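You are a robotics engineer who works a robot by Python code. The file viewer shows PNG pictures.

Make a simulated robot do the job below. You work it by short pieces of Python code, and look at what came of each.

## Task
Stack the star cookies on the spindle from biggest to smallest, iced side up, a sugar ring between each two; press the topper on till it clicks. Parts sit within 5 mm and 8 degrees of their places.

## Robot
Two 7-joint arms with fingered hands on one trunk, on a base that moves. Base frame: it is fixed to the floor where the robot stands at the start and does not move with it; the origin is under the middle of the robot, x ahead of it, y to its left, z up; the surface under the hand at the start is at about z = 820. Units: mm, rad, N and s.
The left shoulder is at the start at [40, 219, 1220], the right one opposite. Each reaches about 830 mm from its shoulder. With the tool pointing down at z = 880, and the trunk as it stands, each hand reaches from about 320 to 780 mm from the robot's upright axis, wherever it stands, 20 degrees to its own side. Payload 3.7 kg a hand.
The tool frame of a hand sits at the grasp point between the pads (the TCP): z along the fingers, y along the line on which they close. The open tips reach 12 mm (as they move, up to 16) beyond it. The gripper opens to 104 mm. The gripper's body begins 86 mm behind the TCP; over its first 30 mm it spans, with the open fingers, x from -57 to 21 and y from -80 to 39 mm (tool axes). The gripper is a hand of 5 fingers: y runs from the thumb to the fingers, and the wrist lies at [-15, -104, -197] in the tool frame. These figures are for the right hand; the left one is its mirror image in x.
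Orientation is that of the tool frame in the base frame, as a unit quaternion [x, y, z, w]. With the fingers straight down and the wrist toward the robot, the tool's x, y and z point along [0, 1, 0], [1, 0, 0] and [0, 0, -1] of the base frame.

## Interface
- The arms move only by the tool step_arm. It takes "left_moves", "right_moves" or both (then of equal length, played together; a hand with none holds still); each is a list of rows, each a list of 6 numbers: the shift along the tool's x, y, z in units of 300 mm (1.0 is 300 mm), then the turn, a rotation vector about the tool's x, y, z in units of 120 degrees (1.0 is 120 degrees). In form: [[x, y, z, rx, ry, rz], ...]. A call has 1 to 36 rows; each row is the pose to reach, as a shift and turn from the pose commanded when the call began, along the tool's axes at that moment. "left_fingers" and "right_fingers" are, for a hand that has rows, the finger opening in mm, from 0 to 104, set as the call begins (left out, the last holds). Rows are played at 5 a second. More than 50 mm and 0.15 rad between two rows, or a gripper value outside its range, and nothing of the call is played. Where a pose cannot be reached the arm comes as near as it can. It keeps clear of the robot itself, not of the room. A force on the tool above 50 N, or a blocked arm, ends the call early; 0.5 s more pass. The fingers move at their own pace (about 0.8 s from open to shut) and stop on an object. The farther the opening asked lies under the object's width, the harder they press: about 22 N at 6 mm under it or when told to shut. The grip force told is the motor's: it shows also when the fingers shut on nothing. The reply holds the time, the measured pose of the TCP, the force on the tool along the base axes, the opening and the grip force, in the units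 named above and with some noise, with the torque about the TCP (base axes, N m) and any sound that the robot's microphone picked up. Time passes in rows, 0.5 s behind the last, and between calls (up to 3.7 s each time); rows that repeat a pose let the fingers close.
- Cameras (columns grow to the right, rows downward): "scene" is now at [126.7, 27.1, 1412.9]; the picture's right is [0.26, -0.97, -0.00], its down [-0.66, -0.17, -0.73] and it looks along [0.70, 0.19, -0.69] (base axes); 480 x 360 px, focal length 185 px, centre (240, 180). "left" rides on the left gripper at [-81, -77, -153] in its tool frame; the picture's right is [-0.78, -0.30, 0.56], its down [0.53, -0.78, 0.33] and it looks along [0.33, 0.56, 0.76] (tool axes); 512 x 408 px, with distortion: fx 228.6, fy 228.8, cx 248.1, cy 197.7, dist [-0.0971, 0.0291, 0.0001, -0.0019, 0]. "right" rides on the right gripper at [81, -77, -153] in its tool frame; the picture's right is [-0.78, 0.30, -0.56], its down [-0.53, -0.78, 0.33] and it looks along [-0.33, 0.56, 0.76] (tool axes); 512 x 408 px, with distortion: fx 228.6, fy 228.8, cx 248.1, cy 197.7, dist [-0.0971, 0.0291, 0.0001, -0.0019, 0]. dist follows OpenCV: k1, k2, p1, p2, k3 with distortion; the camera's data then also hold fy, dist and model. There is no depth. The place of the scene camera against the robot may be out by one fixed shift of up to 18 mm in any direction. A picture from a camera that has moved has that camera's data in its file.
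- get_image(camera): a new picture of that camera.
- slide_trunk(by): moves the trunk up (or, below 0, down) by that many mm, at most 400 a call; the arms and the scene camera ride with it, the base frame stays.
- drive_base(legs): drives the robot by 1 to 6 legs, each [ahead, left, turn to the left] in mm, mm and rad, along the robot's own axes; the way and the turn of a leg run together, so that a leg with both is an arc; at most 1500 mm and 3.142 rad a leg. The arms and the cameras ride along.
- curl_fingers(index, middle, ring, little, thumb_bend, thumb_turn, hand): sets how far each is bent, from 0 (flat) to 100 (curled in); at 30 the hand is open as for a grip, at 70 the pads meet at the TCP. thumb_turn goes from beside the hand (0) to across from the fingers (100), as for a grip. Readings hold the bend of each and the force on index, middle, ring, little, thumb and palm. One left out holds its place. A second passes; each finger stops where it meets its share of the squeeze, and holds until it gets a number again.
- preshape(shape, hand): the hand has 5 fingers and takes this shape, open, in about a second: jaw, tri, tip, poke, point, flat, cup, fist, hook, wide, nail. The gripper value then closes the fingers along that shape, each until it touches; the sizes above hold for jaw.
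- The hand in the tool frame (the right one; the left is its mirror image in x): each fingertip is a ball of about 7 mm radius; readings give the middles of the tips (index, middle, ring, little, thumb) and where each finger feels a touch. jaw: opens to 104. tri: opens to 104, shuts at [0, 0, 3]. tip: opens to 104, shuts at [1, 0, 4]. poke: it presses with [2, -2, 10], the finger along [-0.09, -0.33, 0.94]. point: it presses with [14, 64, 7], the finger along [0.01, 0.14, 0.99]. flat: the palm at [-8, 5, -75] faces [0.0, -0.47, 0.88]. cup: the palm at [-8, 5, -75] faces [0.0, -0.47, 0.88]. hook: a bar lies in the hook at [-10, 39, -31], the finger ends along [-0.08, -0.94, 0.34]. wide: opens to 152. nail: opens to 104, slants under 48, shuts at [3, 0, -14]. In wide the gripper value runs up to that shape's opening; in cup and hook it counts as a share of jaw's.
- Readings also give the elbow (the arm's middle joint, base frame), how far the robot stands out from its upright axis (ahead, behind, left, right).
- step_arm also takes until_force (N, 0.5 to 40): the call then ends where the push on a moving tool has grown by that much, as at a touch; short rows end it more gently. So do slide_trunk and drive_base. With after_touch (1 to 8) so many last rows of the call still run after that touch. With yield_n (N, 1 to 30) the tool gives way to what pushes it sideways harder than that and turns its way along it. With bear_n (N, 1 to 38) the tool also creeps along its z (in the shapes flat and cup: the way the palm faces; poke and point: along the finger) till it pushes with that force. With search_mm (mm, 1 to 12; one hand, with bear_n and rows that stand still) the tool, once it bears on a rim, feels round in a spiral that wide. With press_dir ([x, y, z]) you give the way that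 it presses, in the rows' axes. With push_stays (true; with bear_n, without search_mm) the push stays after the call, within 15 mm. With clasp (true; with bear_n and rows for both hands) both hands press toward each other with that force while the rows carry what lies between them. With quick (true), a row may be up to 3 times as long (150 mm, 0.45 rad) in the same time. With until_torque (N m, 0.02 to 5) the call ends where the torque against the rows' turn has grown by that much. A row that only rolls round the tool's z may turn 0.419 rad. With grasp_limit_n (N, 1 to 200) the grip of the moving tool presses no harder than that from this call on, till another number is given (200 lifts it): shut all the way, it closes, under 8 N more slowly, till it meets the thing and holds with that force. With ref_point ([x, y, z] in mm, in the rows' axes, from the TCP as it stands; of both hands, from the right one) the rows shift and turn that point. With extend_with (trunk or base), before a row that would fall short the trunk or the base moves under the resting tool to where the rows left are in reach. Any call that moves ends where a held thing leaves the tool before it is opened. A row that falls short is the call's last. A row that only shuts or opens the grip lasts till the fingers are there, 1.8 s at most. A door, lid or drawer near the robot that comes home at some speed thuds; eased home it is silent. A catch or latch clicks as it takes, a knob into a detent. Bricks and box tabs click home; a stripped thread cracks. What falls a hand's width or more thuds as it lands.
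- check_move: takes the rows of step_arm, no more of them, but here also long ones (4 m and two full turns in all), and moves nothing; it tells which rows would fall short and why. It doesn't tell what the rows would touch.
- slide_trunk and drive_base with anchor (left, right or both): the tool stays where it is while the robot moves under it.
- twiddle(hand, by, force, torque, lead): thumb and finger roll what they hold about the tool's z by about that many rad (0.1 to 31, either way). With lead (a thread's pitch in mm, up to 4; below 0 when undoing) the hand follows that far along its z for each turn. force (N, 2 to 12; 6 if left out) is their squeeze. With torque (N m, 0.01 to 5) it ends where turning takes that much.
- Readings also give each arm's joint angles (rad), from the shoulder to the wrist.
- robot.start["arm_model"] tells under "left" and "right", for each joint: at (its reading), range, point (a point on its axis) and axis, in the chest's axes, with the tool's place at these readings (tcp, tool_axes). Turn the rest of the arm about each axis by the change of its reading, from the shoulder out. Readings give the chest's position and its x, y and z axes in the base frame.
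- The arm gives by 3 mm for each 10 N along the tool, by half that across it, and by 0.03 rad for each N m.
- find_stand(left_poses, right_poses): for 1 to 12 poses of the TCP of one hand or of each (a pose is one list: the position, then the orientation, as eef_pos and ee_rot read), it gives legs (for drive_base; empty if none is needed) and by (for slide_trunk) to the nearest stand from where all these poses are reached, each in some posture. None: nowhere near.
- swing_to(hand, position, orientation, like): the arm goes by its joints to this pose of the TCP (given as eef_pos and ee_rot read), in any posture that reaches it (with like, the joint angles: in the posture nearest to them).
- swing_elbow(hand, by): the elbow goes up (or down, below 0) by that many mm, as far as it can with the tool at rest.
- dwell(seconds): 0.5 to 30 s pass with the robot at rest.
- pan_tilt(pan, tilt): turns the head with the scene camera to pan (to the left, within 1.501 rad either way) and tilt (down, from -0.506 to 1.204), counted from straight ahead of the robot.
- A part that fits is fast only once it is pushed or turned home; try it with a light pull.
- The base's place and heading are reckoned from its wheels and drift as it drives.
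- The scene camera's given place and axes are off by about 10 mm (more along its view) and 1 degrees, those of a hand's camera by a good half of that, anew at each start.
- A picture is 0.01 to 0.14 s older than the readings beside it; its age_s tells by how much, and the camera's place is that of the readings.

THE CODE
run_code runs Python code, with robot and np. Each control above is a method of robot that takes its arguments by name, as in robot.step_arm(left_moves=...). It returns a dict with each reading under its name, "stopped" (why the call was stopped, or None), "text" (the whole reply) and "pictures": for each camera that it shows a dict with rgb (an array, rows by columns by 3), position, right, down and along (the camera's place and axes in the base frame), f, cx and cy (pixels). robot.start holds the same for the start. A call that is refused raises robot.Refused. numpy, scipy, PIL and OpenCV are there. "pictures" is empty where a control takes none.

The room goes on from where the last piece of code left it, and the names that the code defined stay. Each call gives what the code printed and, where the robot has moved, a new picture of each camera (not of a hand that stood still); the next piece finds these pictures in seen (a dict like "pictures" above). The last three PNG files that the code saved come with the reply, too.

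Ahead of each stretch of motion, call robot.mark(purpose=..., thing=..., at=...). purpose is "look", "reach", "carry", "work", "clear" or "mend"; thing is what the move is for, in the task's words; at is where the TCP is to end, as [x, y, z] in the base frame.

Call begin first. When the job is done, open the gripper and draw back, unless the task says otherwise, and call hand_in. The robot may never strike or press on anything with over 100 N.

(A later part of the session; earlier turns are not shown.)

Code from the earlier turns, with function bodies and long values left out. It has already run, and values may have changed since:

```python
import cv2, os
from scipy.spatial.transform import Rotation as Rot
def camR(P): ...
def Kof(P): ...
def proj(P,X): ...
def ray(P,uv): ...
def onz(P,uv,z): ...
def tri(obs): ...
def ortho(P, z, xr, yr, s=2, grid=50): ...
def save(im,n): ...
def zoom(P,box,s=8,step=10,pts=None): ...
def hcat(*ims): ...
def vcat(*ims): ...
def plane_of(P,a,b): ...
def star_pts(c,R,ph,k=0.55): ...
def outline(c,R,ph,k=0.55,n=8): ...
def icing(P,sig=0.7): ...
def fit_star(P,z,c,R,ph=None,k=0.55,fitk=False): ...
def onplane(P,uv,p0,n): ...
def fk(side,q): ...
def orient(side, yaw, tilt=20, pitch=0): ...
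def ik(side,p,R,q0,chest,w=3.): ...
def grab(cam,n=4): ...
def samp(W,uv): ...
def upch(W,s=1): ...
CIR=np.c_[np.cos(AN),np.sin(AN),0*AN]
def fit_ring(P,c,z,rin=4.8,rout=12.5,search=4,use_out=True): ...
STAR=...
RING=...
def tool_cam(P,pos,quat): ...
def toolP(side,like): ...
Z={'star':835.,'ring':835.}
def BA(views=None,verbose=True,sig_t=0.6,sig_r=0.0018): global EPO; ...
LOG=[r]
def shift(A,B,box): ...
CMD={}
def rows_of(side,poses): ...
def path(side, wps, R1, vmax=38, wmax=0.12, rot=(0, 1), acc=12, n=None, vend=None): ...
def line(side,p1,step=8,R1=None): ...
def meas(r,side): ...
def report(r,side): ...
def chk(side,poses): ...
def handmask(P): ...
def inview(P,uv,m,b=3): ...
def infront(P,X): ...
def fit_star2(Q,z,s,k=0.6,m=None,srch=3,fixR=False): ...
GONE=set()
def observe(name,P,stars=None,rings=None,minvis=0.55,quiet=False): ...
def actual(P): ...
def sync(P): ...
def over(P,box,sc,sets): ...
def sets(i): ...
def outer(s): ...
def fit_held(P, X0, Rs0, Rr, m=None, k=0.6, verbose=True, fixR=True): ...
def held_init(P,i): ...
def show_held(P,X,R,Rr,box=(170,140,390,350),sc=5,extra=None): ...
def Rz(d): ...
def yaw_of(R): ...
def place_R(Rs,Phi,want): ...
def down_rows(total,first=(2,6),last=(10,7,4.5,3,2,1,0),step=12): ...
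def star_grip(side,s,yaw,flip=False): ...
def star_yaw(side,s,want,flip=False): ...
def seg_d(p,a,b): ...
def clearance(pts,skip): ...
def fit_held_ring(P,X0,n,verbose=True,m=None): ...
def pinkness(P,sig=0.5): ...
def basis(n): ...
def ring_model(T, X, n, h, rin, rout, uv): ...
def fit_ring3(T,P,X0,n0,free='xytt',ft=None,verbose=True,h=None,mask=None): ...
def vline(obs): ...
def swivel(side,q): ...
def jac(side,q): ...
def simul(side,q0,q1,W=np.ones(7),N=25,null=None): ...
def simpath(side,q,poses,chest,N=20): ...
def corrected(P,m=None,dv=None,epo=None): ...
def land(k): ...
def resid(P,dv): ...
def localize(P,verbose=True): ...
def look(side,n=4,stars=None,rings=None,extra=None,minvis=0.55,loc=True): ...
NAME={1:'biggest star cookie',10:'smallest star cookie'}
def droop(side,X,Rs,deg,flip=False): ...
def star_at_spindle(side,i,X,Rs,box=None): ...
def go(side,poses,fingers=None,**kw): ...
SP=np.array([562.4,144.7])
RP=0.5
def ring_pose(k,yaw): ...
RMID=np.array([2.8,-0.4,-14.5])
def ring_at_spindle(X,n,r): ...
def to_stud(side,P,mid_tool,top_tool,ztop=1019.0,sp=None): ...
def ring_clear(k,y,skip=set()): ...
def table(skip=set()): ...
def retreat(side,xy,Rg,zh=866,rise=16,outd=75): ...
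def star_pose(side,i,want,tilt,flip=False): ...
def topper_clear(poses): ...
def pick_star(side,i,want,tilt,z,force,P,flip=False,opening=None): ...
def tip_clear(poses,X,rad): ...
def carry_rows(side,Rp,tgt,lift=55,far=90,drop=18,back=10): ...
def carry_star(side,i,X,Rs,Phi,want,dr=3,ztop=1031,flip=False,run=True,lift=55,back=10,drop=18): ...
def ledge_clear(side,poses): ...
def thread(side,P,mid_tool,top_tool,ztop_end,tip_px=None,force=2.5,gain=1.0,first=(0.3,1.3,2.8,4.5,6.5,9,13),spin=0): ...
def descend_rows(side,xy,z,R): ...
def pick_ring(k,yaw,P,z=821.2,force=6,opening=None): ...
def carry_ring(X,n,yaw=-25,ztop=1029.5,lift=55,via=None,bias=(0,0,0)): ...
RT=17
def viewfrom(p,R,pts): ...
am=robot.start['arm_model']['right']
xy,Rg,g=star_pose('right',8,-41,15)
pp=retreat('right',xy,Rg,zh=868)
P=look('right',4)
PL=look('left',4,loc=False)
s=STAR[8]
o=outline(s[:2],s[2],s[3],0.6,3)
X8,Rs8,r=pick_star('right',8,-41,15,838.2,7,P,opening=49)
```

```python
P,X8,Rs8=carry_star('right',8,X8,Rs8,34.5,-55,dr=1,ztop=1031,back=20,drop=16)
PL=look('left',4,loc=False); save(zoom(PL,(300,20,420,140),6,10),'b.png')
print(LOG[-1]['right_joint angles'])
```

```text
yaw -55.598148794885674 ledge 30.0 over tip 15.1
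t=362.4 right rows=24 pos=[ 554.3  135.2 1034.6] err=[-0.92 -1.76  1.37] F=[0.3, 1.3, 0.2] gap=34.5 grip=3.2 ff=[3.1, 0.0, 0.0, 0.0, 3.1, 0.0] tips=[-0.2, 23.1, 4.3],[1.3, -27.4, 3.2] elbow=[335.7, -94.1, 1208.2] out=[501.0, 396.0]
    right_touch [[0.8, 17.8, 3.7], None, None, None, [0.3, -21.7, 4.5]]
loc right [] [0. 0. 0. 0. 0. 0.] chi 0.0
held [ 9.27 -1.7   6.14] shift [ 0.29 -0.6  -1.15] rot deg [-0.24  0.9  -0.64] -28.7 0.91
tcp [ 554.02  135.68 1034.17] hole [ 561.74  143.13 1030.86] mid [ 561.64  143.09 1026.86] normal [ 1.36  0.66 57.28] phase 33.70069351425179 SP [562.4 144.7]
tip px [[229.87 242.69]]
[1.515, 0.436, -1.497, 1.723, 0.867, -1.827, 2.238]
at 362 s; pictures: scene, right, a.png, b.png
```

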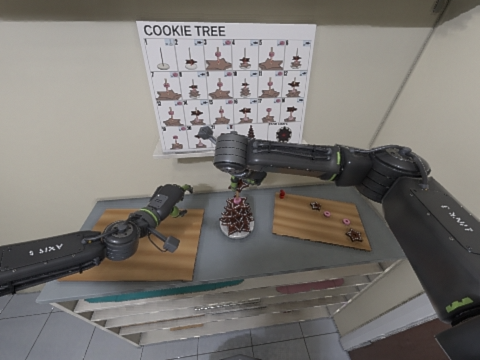

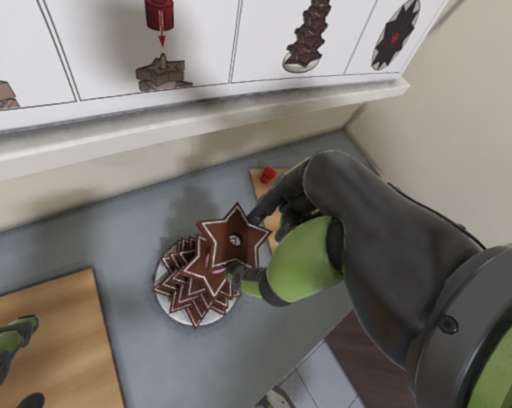

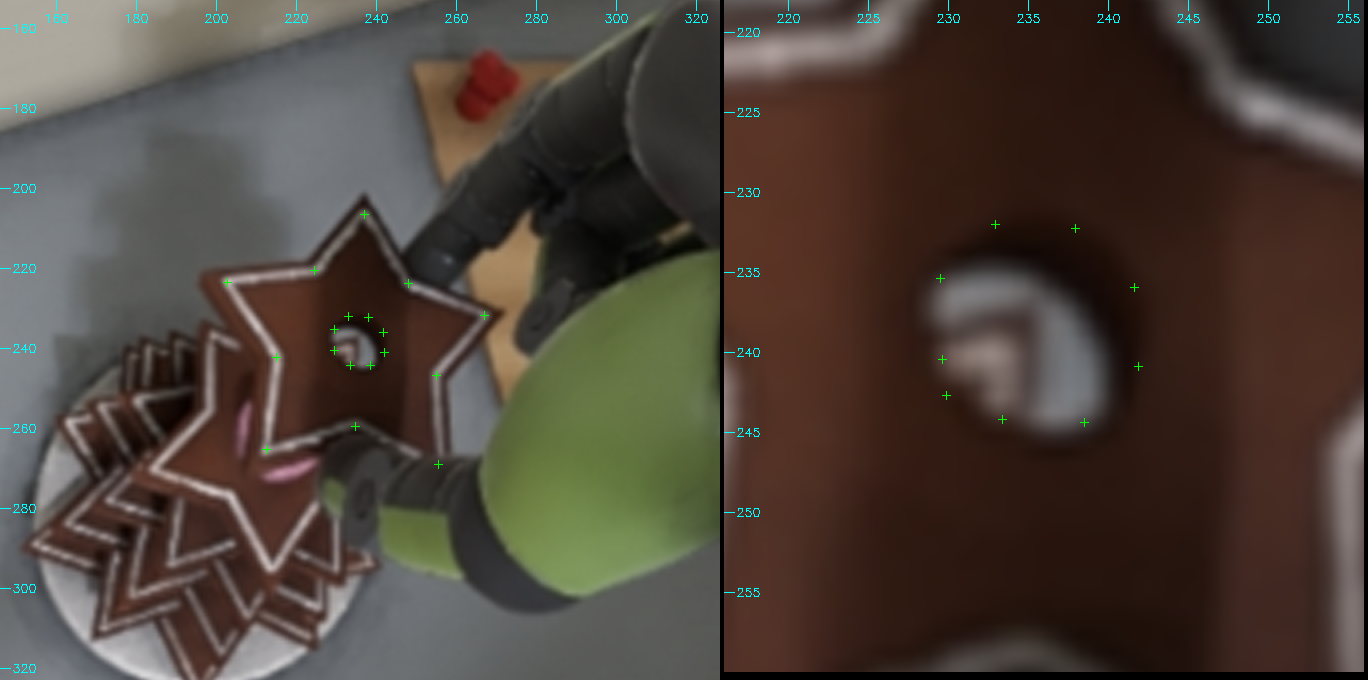

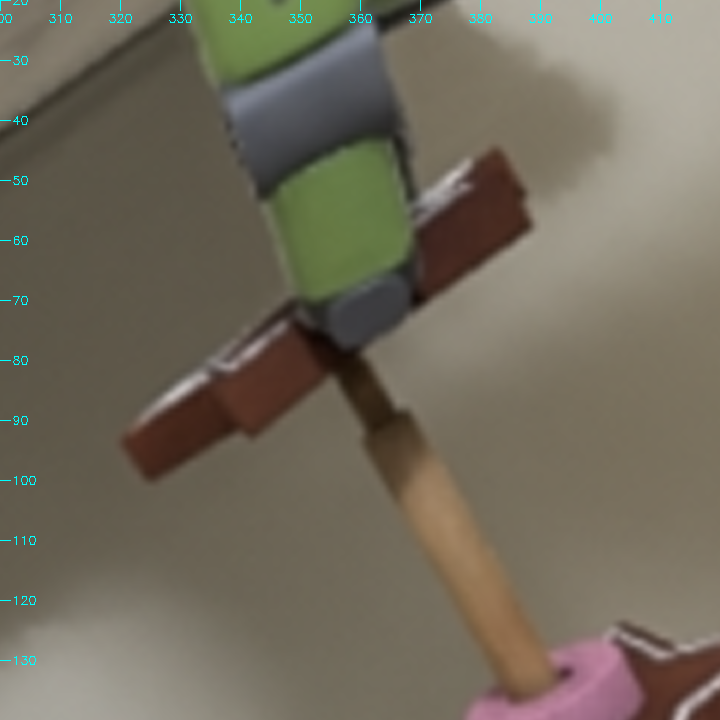

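```python
def calibL(PL,tip=(357.0,79.9),sh=(364.0,91.8)):
    # left camera, turned so that the mapped spindle lies on its picture
    PL=dict(PL); PL['epoch']=2; Q=dict(corrected(PL))
    v0=np.array([*SP,1019.3])-Q['position']; v0/=np.linalg.norm(v0); v1=ray(Q,tip)[0]
    D=Rot.from_rotvec(np.cross(v1,v0)).as_matrix()
    for k in ('right','down','along'): Q[k]=D@Q[k]
    return Q
def draw(P,Q,box,sc,polys):
    im=zoom(P,box,sc,10)
    for X,col in polys:
        uv=(proj(Q,X)-np.array(box[:2]))*sc
        cv2.polylines(im,[np.round(uv*16).astype(np.int32)],False,col,1,cv2.LINE_AA,4)
    return im
def star3(i,c,R,th=9.5):
    V=outer([0,0,STAR[i][2],0]); V=np.vstack([V,V[:1]])
    return [c+np.c_[V,np.full(11,z)]@R.T for z in (0,-th)]
QL=calibL(PL); pa,Ra=actual(P)
polys=[(X,(0,255,0)) for X in star3(8,pa+Ra@X8,Ra@Rs8)]+[(np.array([[*SP,z] for z in (959,1007,1019.3)]),(0,0,255))]
save(draw(PL,QL,(310,35,400,115),12,polys),'a.png')
```

```text
at 362 s; pictures: a.png
```

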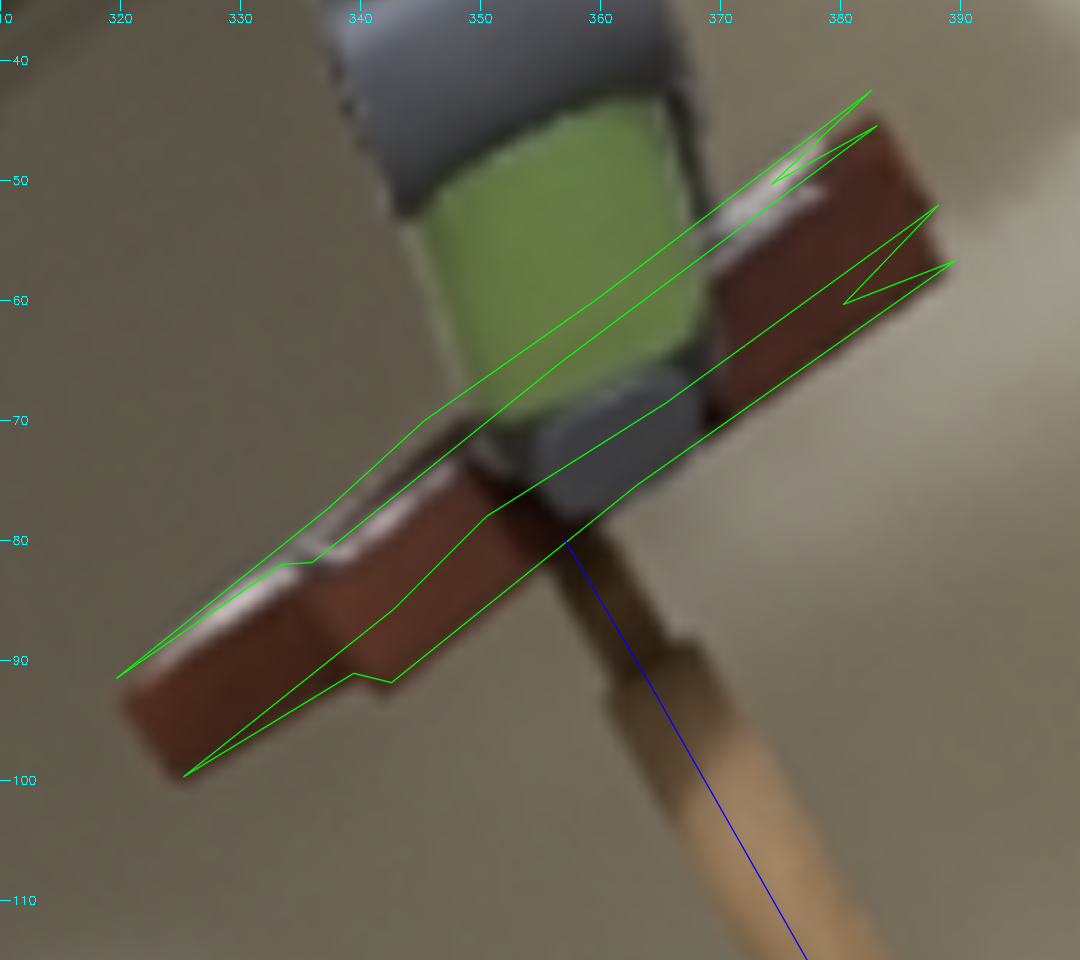

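```python
r,P=thread('right',P,X8-4*Rs8[:,2],X8,965,force=2.5,gain=0.65,first=(0.7,3,6,9,11.5,13,14.5,16,18,21))
PL=look('left',4,loc=False); QL=calibL(PL); pa,Ra=actual(P)
polys=[(X,(0,255,0)) for X in star3(8,pa+Ra@X8,Ra@Rs8)]+[(np.array([[*SP,z] for z in (959,1007,1019.3)]),(0,0,255))]
save(draw(PL,QL,(335,65,445,175),8,polys),'a.png')
```

```text
sync right [-1.2  -1.28  0.93] [-1.7  10.55 -2.76]
spindle [562.4 144.7] correction [0.49 1.05] top z 1030.86083749935
t=364.7 right rows=19 pos=[ 555.   135.5 1020.3] err=[ 0.49 -1.23 51.99] F=[0.0, -0.2, 1.3] gap=35.9 grip=3.7 ff=[4.0, 0.0, 0.0, 0.0, 4.0, 0.1] tips=[1.2, 23.3, 4.2],[-0.3, -25.8, 3.1] elbow=[336.5, -94.6, 1199.0] out=[501.0, 394.0]
    right_touch [[1.2, 18.5, 4.1], None, None, None, [-0.2, -21.5, 3.0]]
   STOP stopped in row 9 (right hand): the force on the tool changed by as much as was asked; the 
loc right [] [0. 0. 0. 0. 0. 0.] chi 0.0
sync right [ 1.19  0.35 -0.75] [-3.71  9.4  -1.86]
top now [ 563.9   143.3  1016.23]
at 365 s; pictures: scene, right, a.png
```

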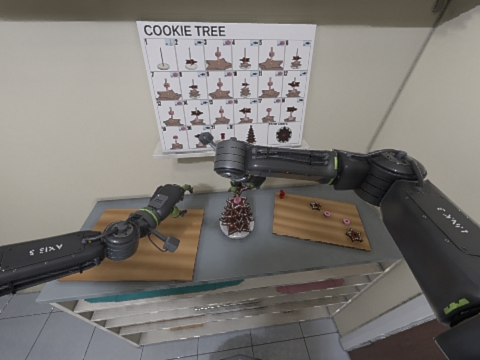

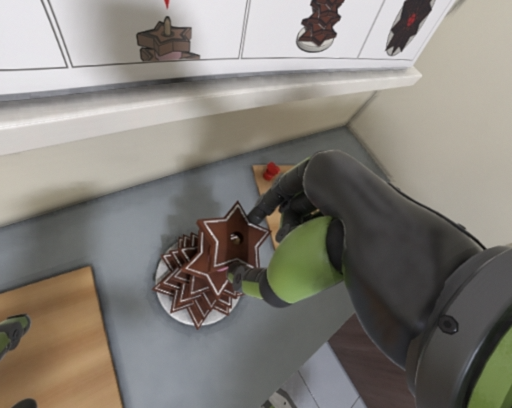

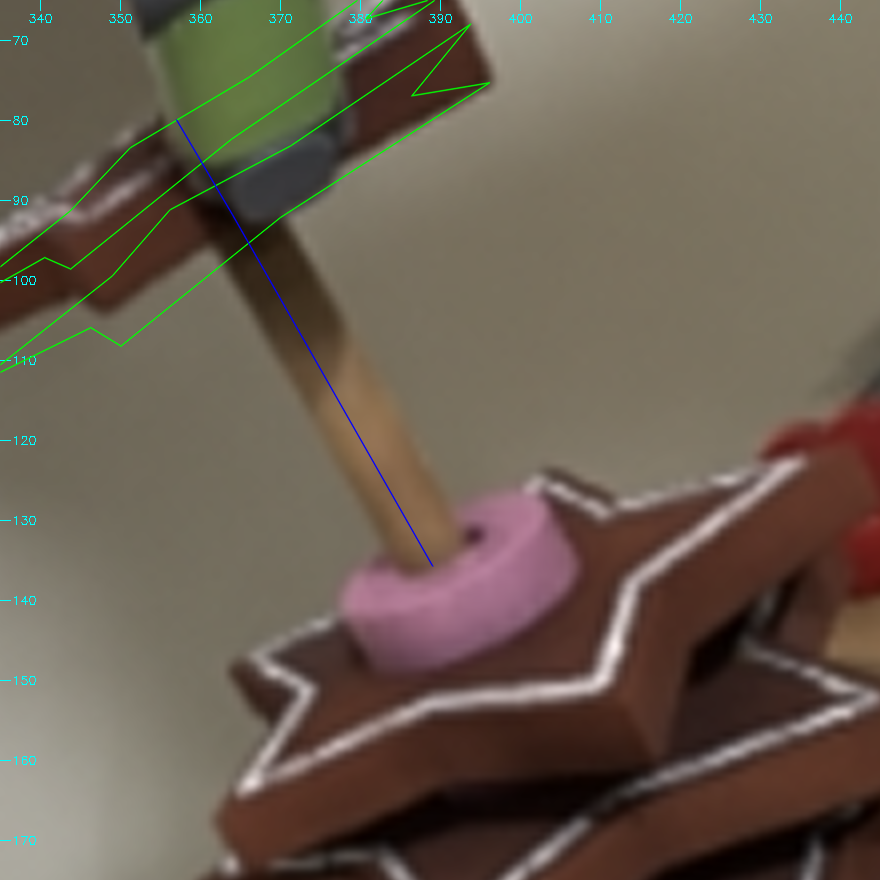

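```python
P,X8,Rs8=star_at_spindle('right',8,X8,Rs8)
pa,Ra=actual(P)
polys=[(X,(0,255,0)) for X in star3(8,pa+Ra@X8,Ra@Rs8,9)]+[(np.array([[*SP,z] for z in (959,1007,1019.3)]),(0,0,255))]
save(draw(PL,QL,(315,45,410,125),10,polys),'b.png')
```

```text
loc right [] [0. 0. 0. 0. 0. 0.] chi 0.0
held [ 9.42 -1.66  4.23] shift [-0.42 -0.14  1.7 ] rot deg [ 0.77 -5.87  1.27] -29.2 0.94
tcp [ 556.19  135.85 1019.55] hole [ 563.67  142.97 1017.91] mid [ 563.9   143.18 1013.92] normal [-3.17 -3.15 57.13] phase 34.973642759914235 SP [562.4 144.7]
tip px [[236.35 239.54]]
at 365 s; pictures: a.png, b.png
```

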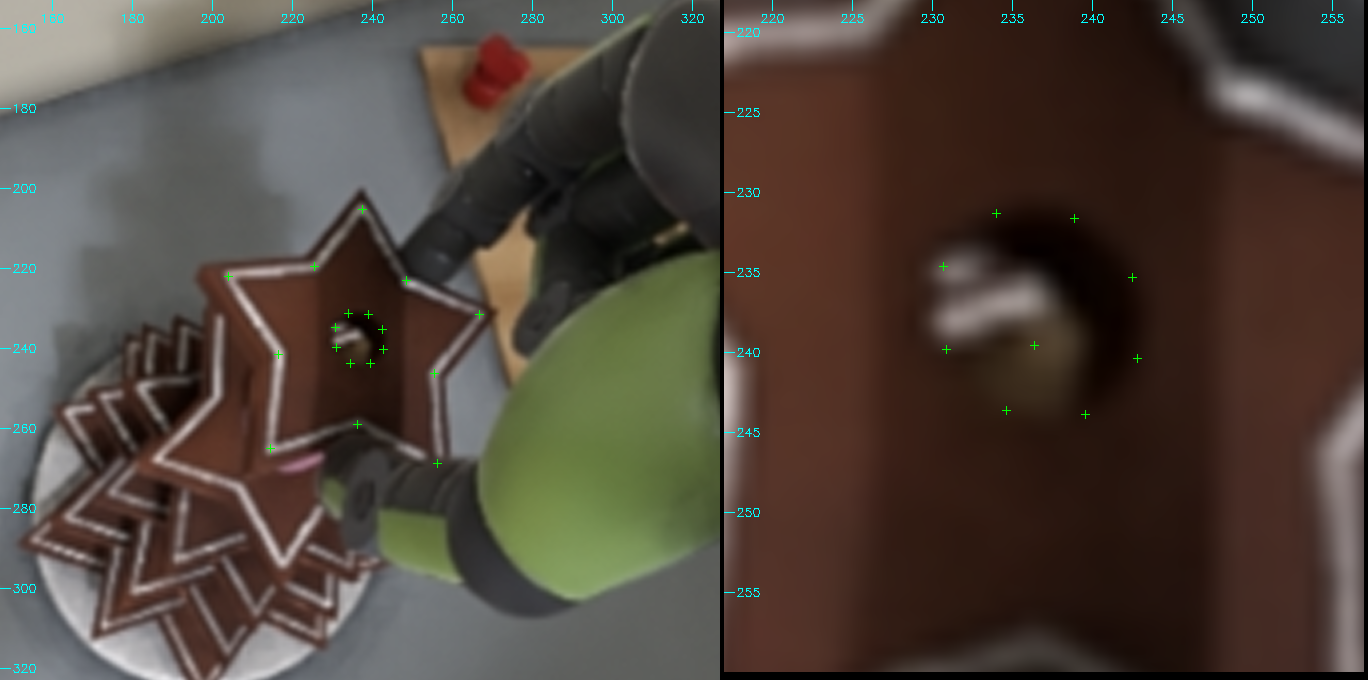

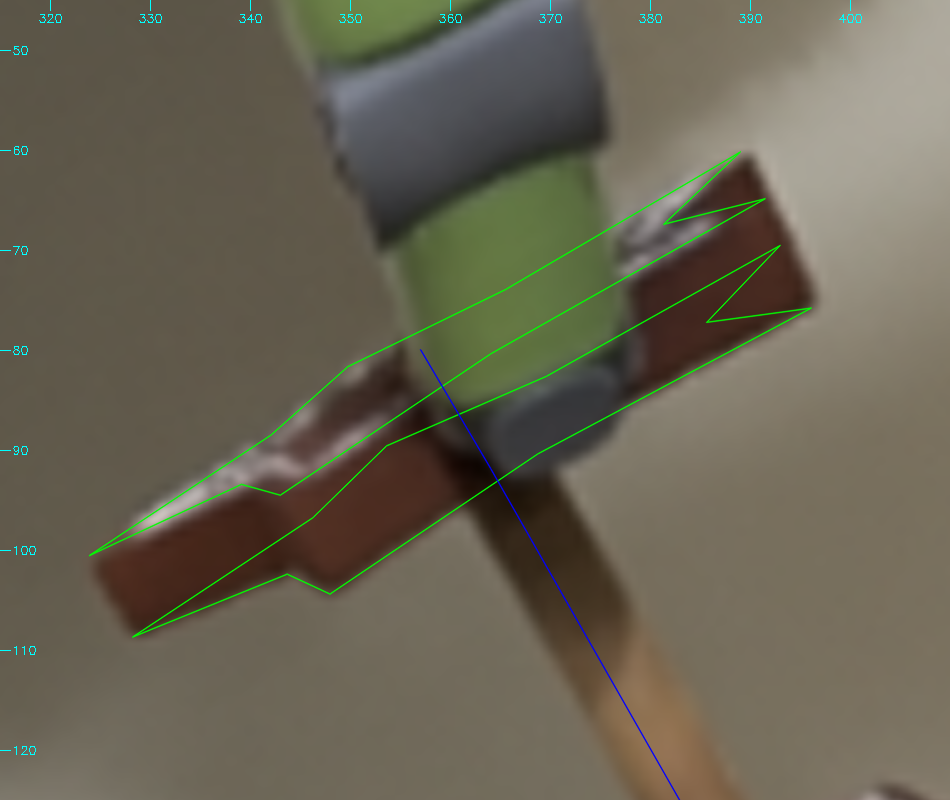

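```python
def recentre(side,P,mid_tool,n_tool,sp,dz=0.5,gain=1.0,level=1.0,n=3):
    pa,Ra=sync(P); p,Rc=CMD[side]; m=pa+Ra@mid_tool; nn=Ra@n_tool
    d=np.r_[(np.array(sp)-m[:2])*gain,dz]; rv=np.cross(nn,[0,0,1.])*level; print('shift',d,'level',np.degrees(rv))
    pp=[]
    for a in np.linspace(0,1,n+1)[1:]:
        R=Rot.from_rotvec(rv*a).as_matrix()@Rc; pp.append((p+d*a+(Rc-R)@mid_tool,R))
    return go(side,pp,until_force=3)
sp=onz(corrected(P),(236.7,240.6),1019.0)[0,:2]; print(sp)
robot.mark(purpose='carry',thing=NAME[8],at=[554,137,971])
r=recentre('right',P,X8-5*Rs8[:,2],Rs8[:,2],sp,dz=0.6,gain=0.95,level=0.9)
P,X8,Rs8=star_at_spindle('right',8,X8,Rs8)
PL=look('left',4,loc=False); QL=calibL(PL); pa,Ra=actual(P)
polys=[(X,(0,255,0)) for X in star3(8,pa+Ra@X8,Ra@Rs8,9)]+[(np.array([[*SP,z] for z in (959,1007,1019.3)]),(0,0,255))]
save(draw(PL,QL,(315,45,410,125),10,polys),'b.png')
```

```text
[561.54 144.99]
sync right [ 0. -0.  0.] [-3.71  9.4  -1.86]
shift [-2.29  1.67  0.6 ] level [-2.83  2.85  0.  ]
t=365.6 right rows=3 pos=[ 552.4  138.8 1021.3] err=[-1.84  0.94  0.41] F=[-0.2, -0.3, -0.1] gap=35.1 grip=3.1 ff=[3.5, 0.1, 0.0, 0.0, 2.9, 0.0] tips=[0.7, 22.4, 4.1],[1.6, -26.6, 3.1] elbow=[339.8, -81.1, 1202.8] out=[502.0, 382.0]
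    right_touch [[-0.5, 17.9, 3.8], None, None, None, [0.1, -21.2, 3.5]]
loc right [] [0. 0. 0. 0. 0. 0.] chi 0.0
held [ 9.21 -1.67  5.49] shift [ 0.04  0.03 -1.24] rot deg [-0.85  3.16 -1.4 ] -29.5 0.91
tcp [ 551.92  138.85 1021.08] hole [ 559.33  145.99 1017.68] mid [ 559.2   145.87 1013.69] normal [ 1.89  1.8  57.24] phase 33.5554233308008 SP [562.4 144.7]
tip px [[235.86 233.54]]
at 366 s; pictures: scene, right, a.png, b.png
```

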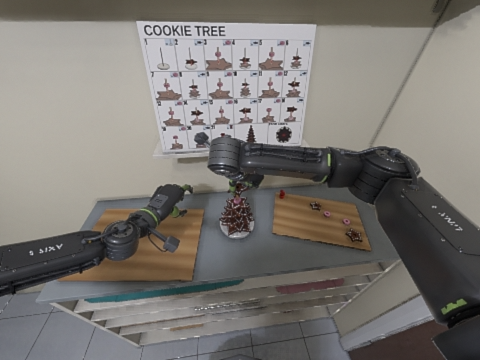

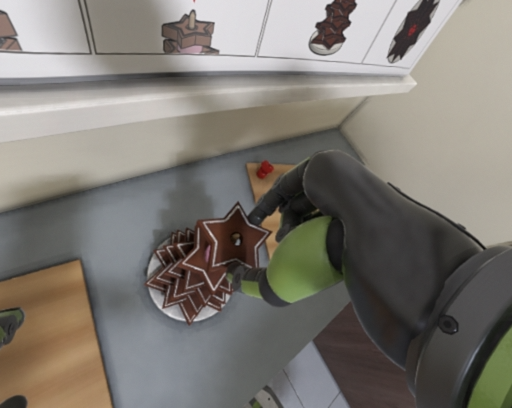

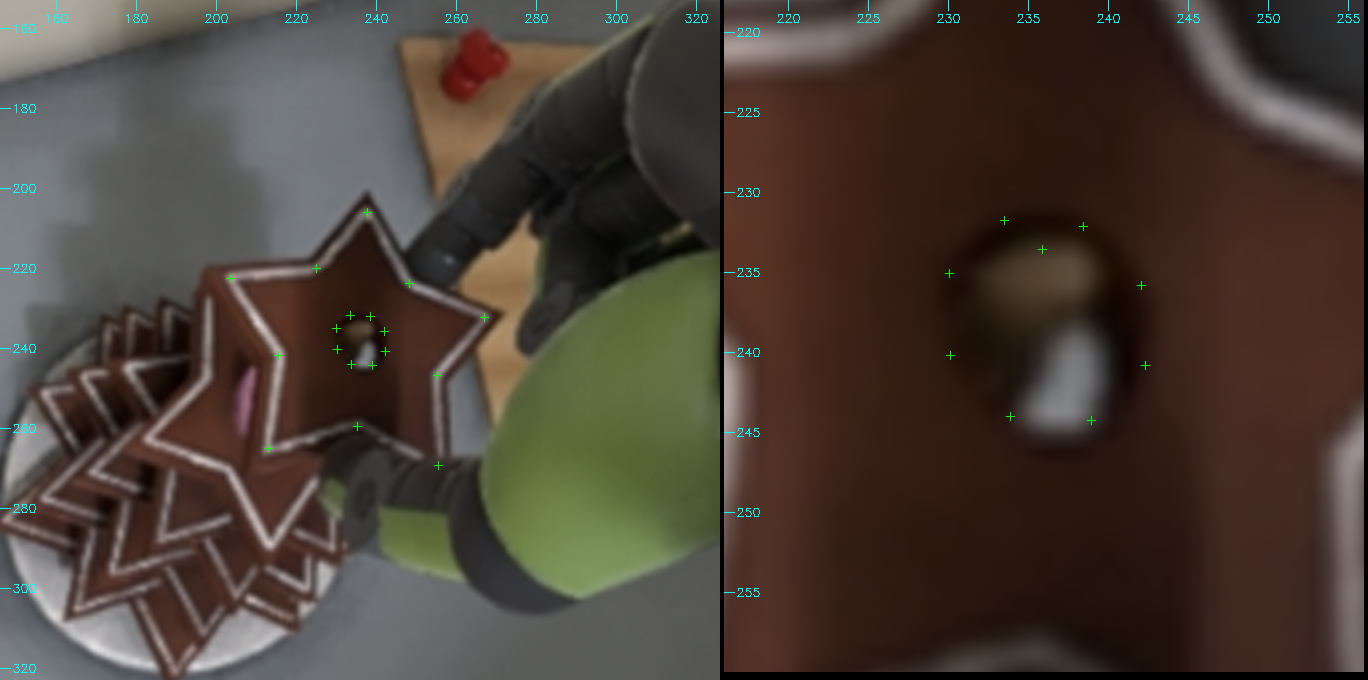

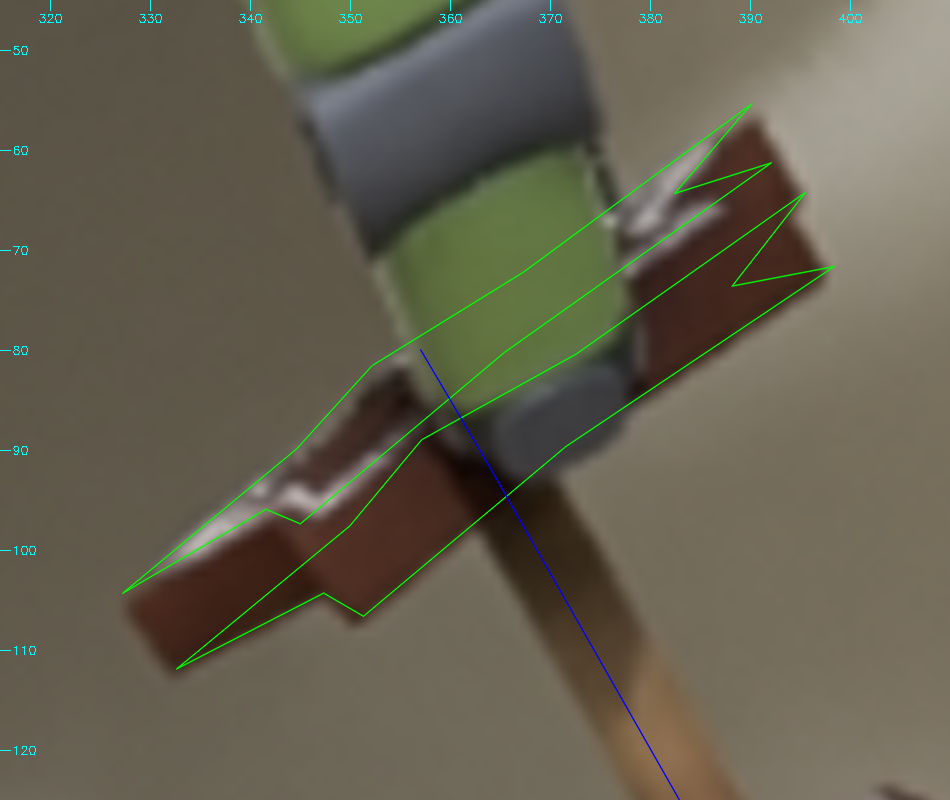

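```python
r,P=thread('right',P,X8-4*Rs8[:,2],X8,965,tip_px=(237.3,235.0),force=2.5,gain=0.5,first=(0.3,1.0,2.0,3.2,4.6,6.5,9,13))
PL=look('left',4,loc=False); QL=calibL(PL); pa,Ra=actual(P)
polys=[(X,(0,255,0)) for X in star3(8,pa+Ra@X8,Ra@Rs8,9)]+[(np.array([[*SP,z] for z in (959,1007,1019.3)]),(0,0,255))]
save(draw(PL,QL,(335,65,445,175),8,polys),'a.png')
```

```text
sync right [-2.32  0.99  0.2 ] [ 0.33  8.   -2.64]
spindle [560.79 144.34] correction [ 0.8  -0.77] top z 1017.6844770502582
t=370.0 right rows=17 pos=[551.6 137.1 971.4] err=[-1.12 -0.98  3.  ] F=[-0.3, 0.3, 1.1] gap=36.8 grip=4.1 ff=[3.7, 0.0, 0.0, 0.1, 3.9, 0.0] tips=[0.7, 22.4, 4.1],[1.6, -26.6, 3.1] elbow=[335.9, -79.6, 1174.9] out=[501.0, 382.0]
    right_touch [[0.2, 18.5, 3.5], None, None, None, [1.0, -21.6, 3.1]]
   STOP stopped in row 16 (right hand): the force on the tool changed by as much as was asked; the
loc right [] [0. 0. 0. 0. 0. 0.] chi 0.0
sync right [ 1.34 -0.84  1.73] [-0.25  8.76 -1.07]
top now [560.33 143.41 969.73]
at 370 s; pictures: scene, right, a.png
```

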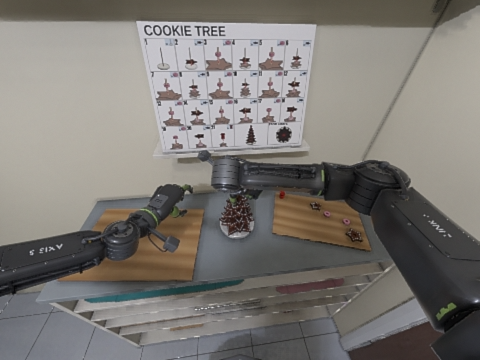

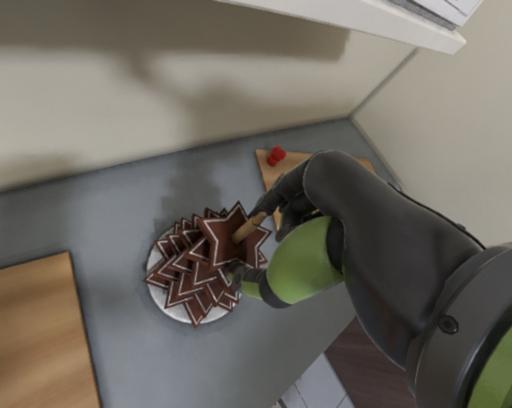

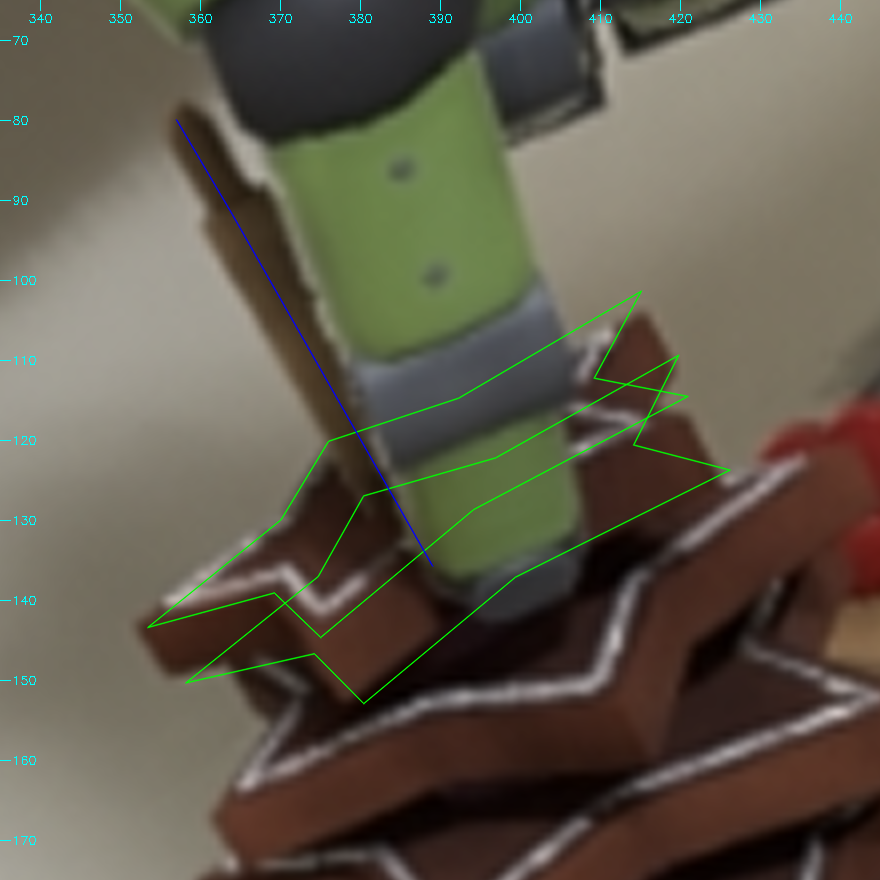

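```python
TOP=968.5
for y in range(-60,31,5): print(y,round(ring_clear('g',y),1),end=' | ')
print()
def knuck(c,yaw,R):
    # plan clearance of the low parts of the nail hand to everything else
    p=np.r_[np.array(c)-(R@RMID)[:2],821]
    S=np.array([(2,25,-14),(2,38,-22),(1,-26,-15),(7,-48,-21),(-4,-48,-22),(-13,-48,-23),(-9,28,-34),(-25,28,-36)],float)
    X=p+S@R.T
    return X
for y in (-45,-40,-35,-30,-25):
    X=knuck(RING['g'],y,orient('right',y,RT,RP)); print(y,[round(clearance([x[:2]],GONE|{('ring','g')}),1) for x in X],(X[:,2]-828.3).round())
```

```text
-60 30.9 | -55 29.3 | -50 26.7 | -45 23.8 | -40 21.0 | -35 17.5 | -30 14.0 | -25 10.5 | -20 7.1 | -15 3.8 | -10 1.0 | -5 -1.2 | 0 -3.0 | 5 -4.6 | 10 -5.8 | 15 -6.8 | 20 -6.7 | 25 -6.6 | 30 -7.5 | 
-45 [np.float64(25.5), np.float64(27.1), np.float64(36.9), np.float64(52.4), np.float64(58.1), np.float64(53.7), np.float64(40.3), np.float64(26.4)] [ 7. 15.  7. 14. 12. 10. 23. 20.]
-40 [np.float64(23.4), np.float64(23.8), np.float64(38.4), np.float64(54.5), np.float64(56.7), np.float64(49.6), np.float64(38.5), np.float64(30.1)] [ 7. 15.  7. 14. 12. 10. 23. 20.]
-35 [np.float64(21.4), np.float64(20.4), np.float64(39.7), np.float64(56.4), np.float64(52.8), np.float64(45.4), np.float64(35.8), np.float64(33.8)] [ 7. 15.  7. 14. 12. 10. 23. 20.]
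-30 [np.float64(19.4), np.float64(17.1), np.float64(41.0), np.float64(58.3), np.float64(48.8), np.float64(41.0), np.float64(33.0), np.float64(37.6)] [ 7. 15.  7. 14. 12. 10. 23. 20.]
-25 [np.float64(17.5), np.float64(13.7), np.float64(42.2), np.float64(54.8), np.float64(44.7), np.float64(36.7), np.float64(30.1), np.float64(41.4)] [ 7. 15.  7. 14. 12. 10. 23. 20.]
at 370 s; pictures: none, as the robot has not moved
```

```python
xy,Rg=ring_pose('g',-30)
pp=retreat('right',xy,Rg,zh=864)
print('ledge',ledge_clear('right',pp),'topper',topper_clear(pp))
robot.mark(purpose='clear',thing=NAME[8],at=[*xy,864])
r=go('right',pp,fingers=48)
robot.mark(purpose='reach',thing='sugar ring',at=[*xy,821])
r=robot.preshape(shape='nail',hand='right'); LOG.append(r); print(r['right_eef_pos'],r['right_finger_gap'],r['right_contact_force'],r['stopped'])
P=look('right',4)
PL=look('left',4,loc=False); save(zoom(PL,(330,60,450,180),6,10),'b.png')
```

```text
ledge 37.9 topper 135.2476150180325
t=375.9 right rows=21 pos=[ 529.4 -216.6  862.2] err=[ 1.39  0.01 -1.8 ] F=[1.2, 0.1, -0.9] gap=47.8 grip=0.1 ff=[0.0, 0.1, 0.0, 0.0, 0.0, 0.1] tips=[-0.3, 30.2, 4.5],[0.1, -31.8, 3.9] elbow=[141.3, -274.1, 1182.3] out=[499.0, 576.0]
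[529.4, -216.5, 862.1] 91.4 [-1.0, 0.0, -0.4] None
loc right [('star', 9), ('star', 10), ('ring', 'g')] [-1.25  0.63 -0.36  0.46 -0.08 -0.52] chi 1.52
at 381 s; pictures: scene, right, b.png
```

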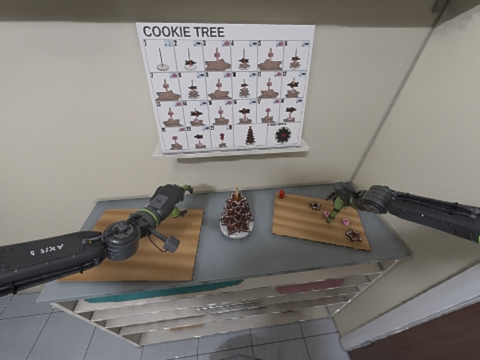

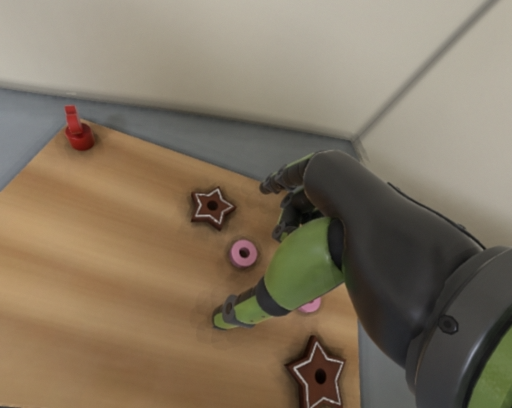

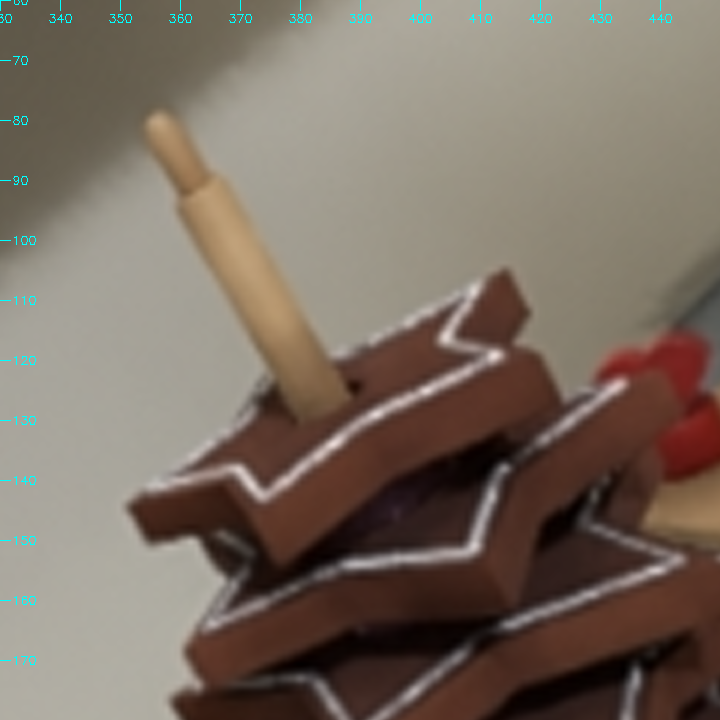

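```python
TOPV=[P]
Xr,nr,r=pick_ring('g',-30,P,z=820.8,opening=35)
TOPV.append(look('right',6))
```

```text
sync right [ 1.38  1.89 -0.68] [ 3.31  5.02 -4.13]
ring seen [0.1 0.1] -92
t=384.1 right rows=9 pos=[ 525.9 -218.6  822.1] err=[-2.21 -2.09  1.3 ] F=[0.1, 1.7, 2.0] gap=35.1 grip=0.1 ff=[0.5, 0.1, 0.0, 0.1, 1.0, 0.0] tips=[2.5, 24.9, -14.3],[2.0, -25.0, -14.8] elbow=[146.9, -268.7, 1159.7] out=[499.0, 571.0]
    right_touch [[-2.8, 20.0, -7.0], None, None, None, [-3.1, -27.8, -8.4]]
t=385.9 right rows=4 pos=[ 526.  -218.5  822.2] err=[-2.11 -1.99  1.4 ] F=[-0.6, -0.2, 2.0] gap=17.1 grip=2.7 ff=[4.5, 0.0, 0.1, 0.0, 5.5, 0.0] tips=[3.2, 14.7, -13.2],[4.0, -17.8, -14.5] elbow=[146.9, -268.7, 1159.7] out=[499.0, 571.0]
    right_touch [[2.8, 10.7, -13.3], None, None, None, [1.4, -13.7, -13.4]]
loc right [('star', 9), ('star', 10)] [ 0.84  1.47  0.08  0.71 -0.33 -0.49] chi 1.84
ring [  4.17  -0.11 -14.07] shift [-0.09 -0.37] tilt [2.09 4.7 ] h,rin,rout [ 8.   5.  12.1] rms 0.083
tcp [ 526.81 -217.32  821.82]
loc right [('star', 9), ('star', 10)] [ 0.84  1.47  0.08  0.71 -0.33 -0.49] chi 1.84
at 386 s; pictures: scene, right, a.png
```

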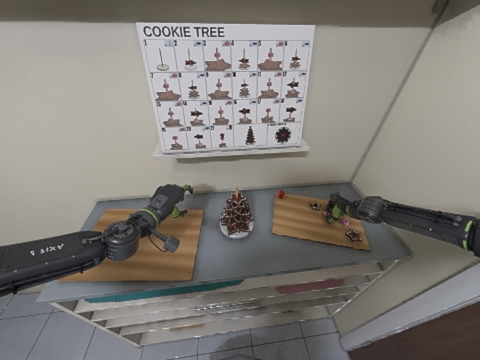

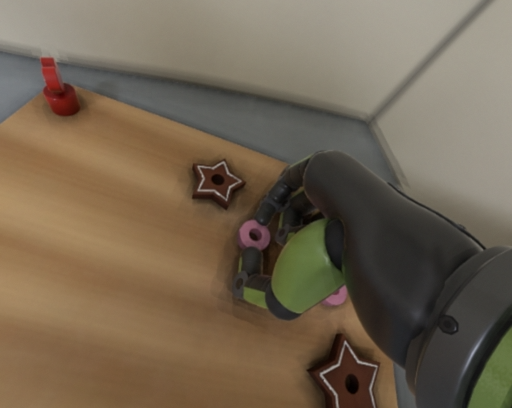

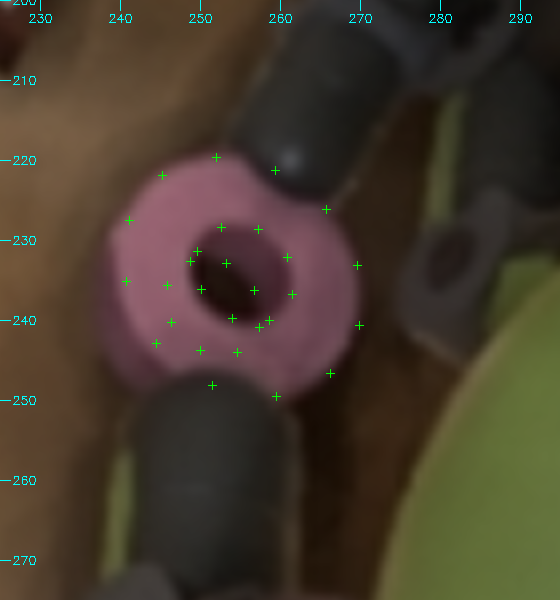

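```python
P,Xr,nr2=carry_ring(Xr,nr,bias=(-1.6,-0.3,0))
PL=look('left',4,loc=False); QL=calibL(PL); pa,Ra=actual(P)
def ring3(c,n,ro=12.1,h=8):
    n,e1,e2=basis(n); C=np.outer(CIR[:,0],e1)+np.outer(CIR[:,1],e2); C=np.vstack([C,C[:1]])
    return [c+ro*C,c-h*n+ro*C]
save(draw(PL,QL,(325,55,390,110),14,[(X,(0,255,0)) for X in ring3(pa+Ra@Xr,Ra@nr2)]+[(np.array([[*SP,z] for z in (959,1007,1019.3)]),(0,0,255))]),'b.png')
```

```text
ledge 17.0 topper 143
t=391.3 right rows=21 pos=[ 560.3  144.1 1015. ] err=[-0.77 -0.32  0.17] F=[0.2, 0.1, -0.1] gap=17.2 grip=2.8 ff=[4.4, 0.0, 0.0, 0.0, 4.5, 0.0] tips=[3.2, 14.7, -13.2],[1.2, -17.6, -15.1] elbow=[309.3, -143.0, 1201.6] out=[501.0, 447.0]
    right_touch [[3.7, 9.9, -13.5], None, None, None, [2.6, -11.4, -13.8]]
loc right [] [0. 0. 0. 0. 0. 0.] chi 0.0
ring [  4.92   0.12 -13.84] shift [-0.79  0.23] tilt [-0.77  8.35] h,rin,rout [ 8.   5.  12.1] rms 0.049
tcp [ 562.66  143.22 1014.7 ] top [ 563.05  143.88 1029.37] mid [ 562.49  144.06 1025.42] SP [562.4 144.7] tip px [[249.46 238.83]] mid px [[252.9  235.94]]
at 391 s; pictures: scene, right, a.png, b.png
```

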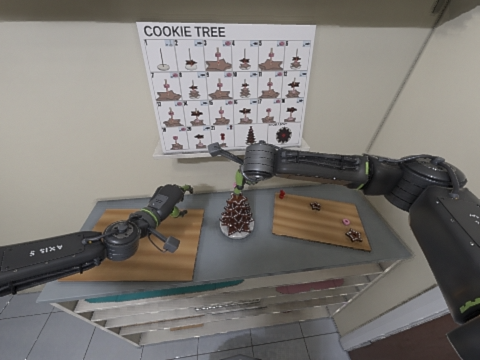

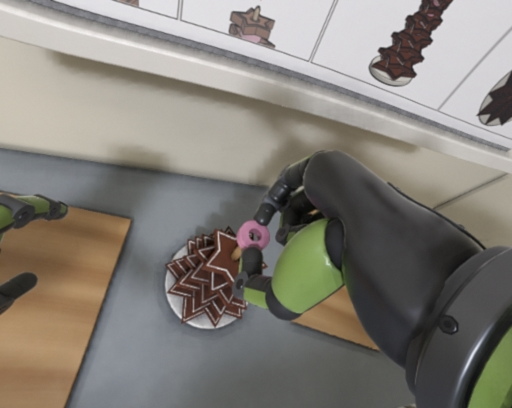

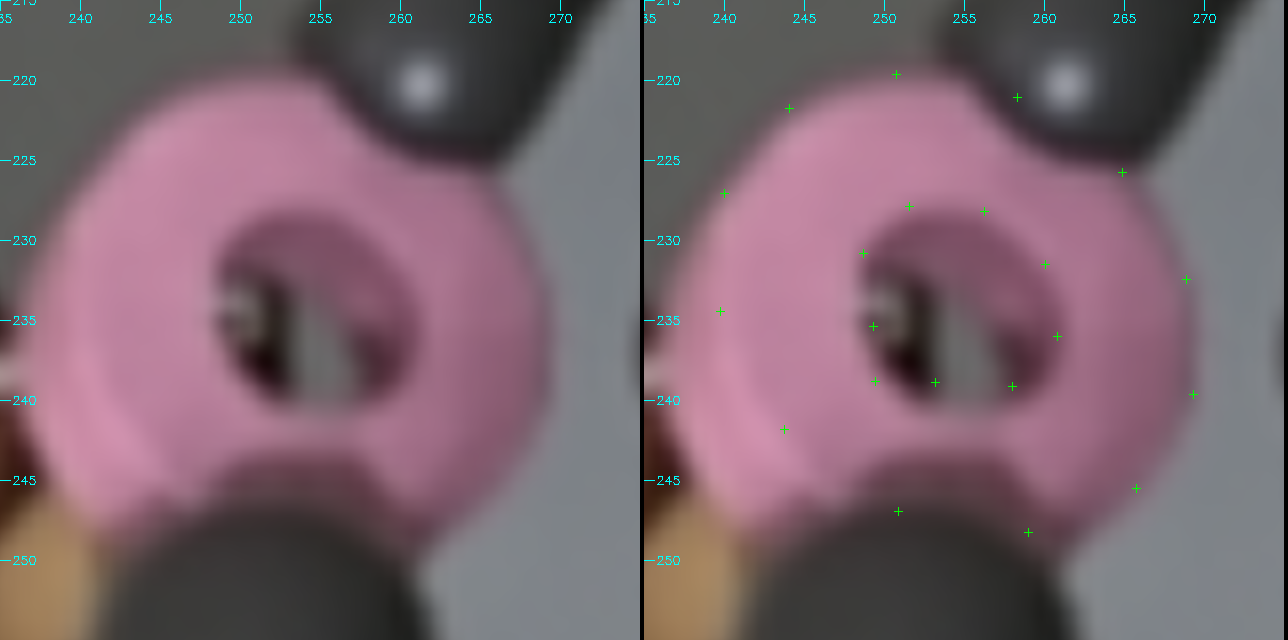

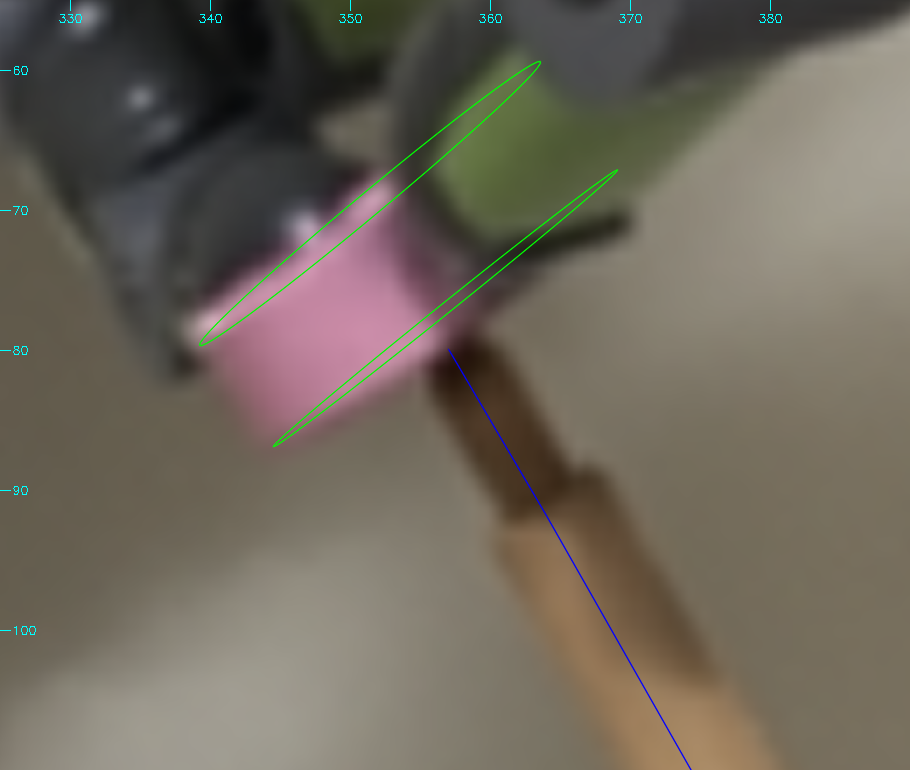

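```python
r=to_stud('right',P,Xr-4*nr,Xr,sp=np.array([562.3,144.3]))
P,Xr,nr2=ring_at_spindle(Xr,nr,r)
```

```text
sync right [ 1.6  -1.19 -0.12] [-4.17  7.79  0.12]
t=392.5 right rows=5 pos=[ 559.5  144.9 1005.7] err=[-2.43  1.24  1.37] F=[0.2, -0.4, -0.1] gap=17.2 grip=3.3 ff=[4.4, 0.0, 0.0, 0.1, 4.3, 0.0] tips=[3.2, 14.7, -13.2],[1.2, -17.6, -15.1] elbow=[308.1, -142.7, 1199.6] out=[501.0, 447.0]
    right_touch [[3.1, 9.7, -12.8], None, None, None, [2.3, -12.0, -13.7]]
loc right [] [0. 0. 0. 0. 0. 0.] chi 0.0
ring [  4.59  -0.1  -13.94] shift [ 0.35 -0.22] tilt [ 3.64 -5.86] h,rin,rout [ 8.   5.  12.1] rms 0.097
tcp [ 559.51  144.27 1004.19] top [ 559.56  144.7  1018.86] mid [ 560.02  144.74 1014.89] SP [562.4 144.7] tip px [[254.64 230.27]] mid px [[253.23 235.09]]
at 393 s; pictures: scene, right, a.png
```

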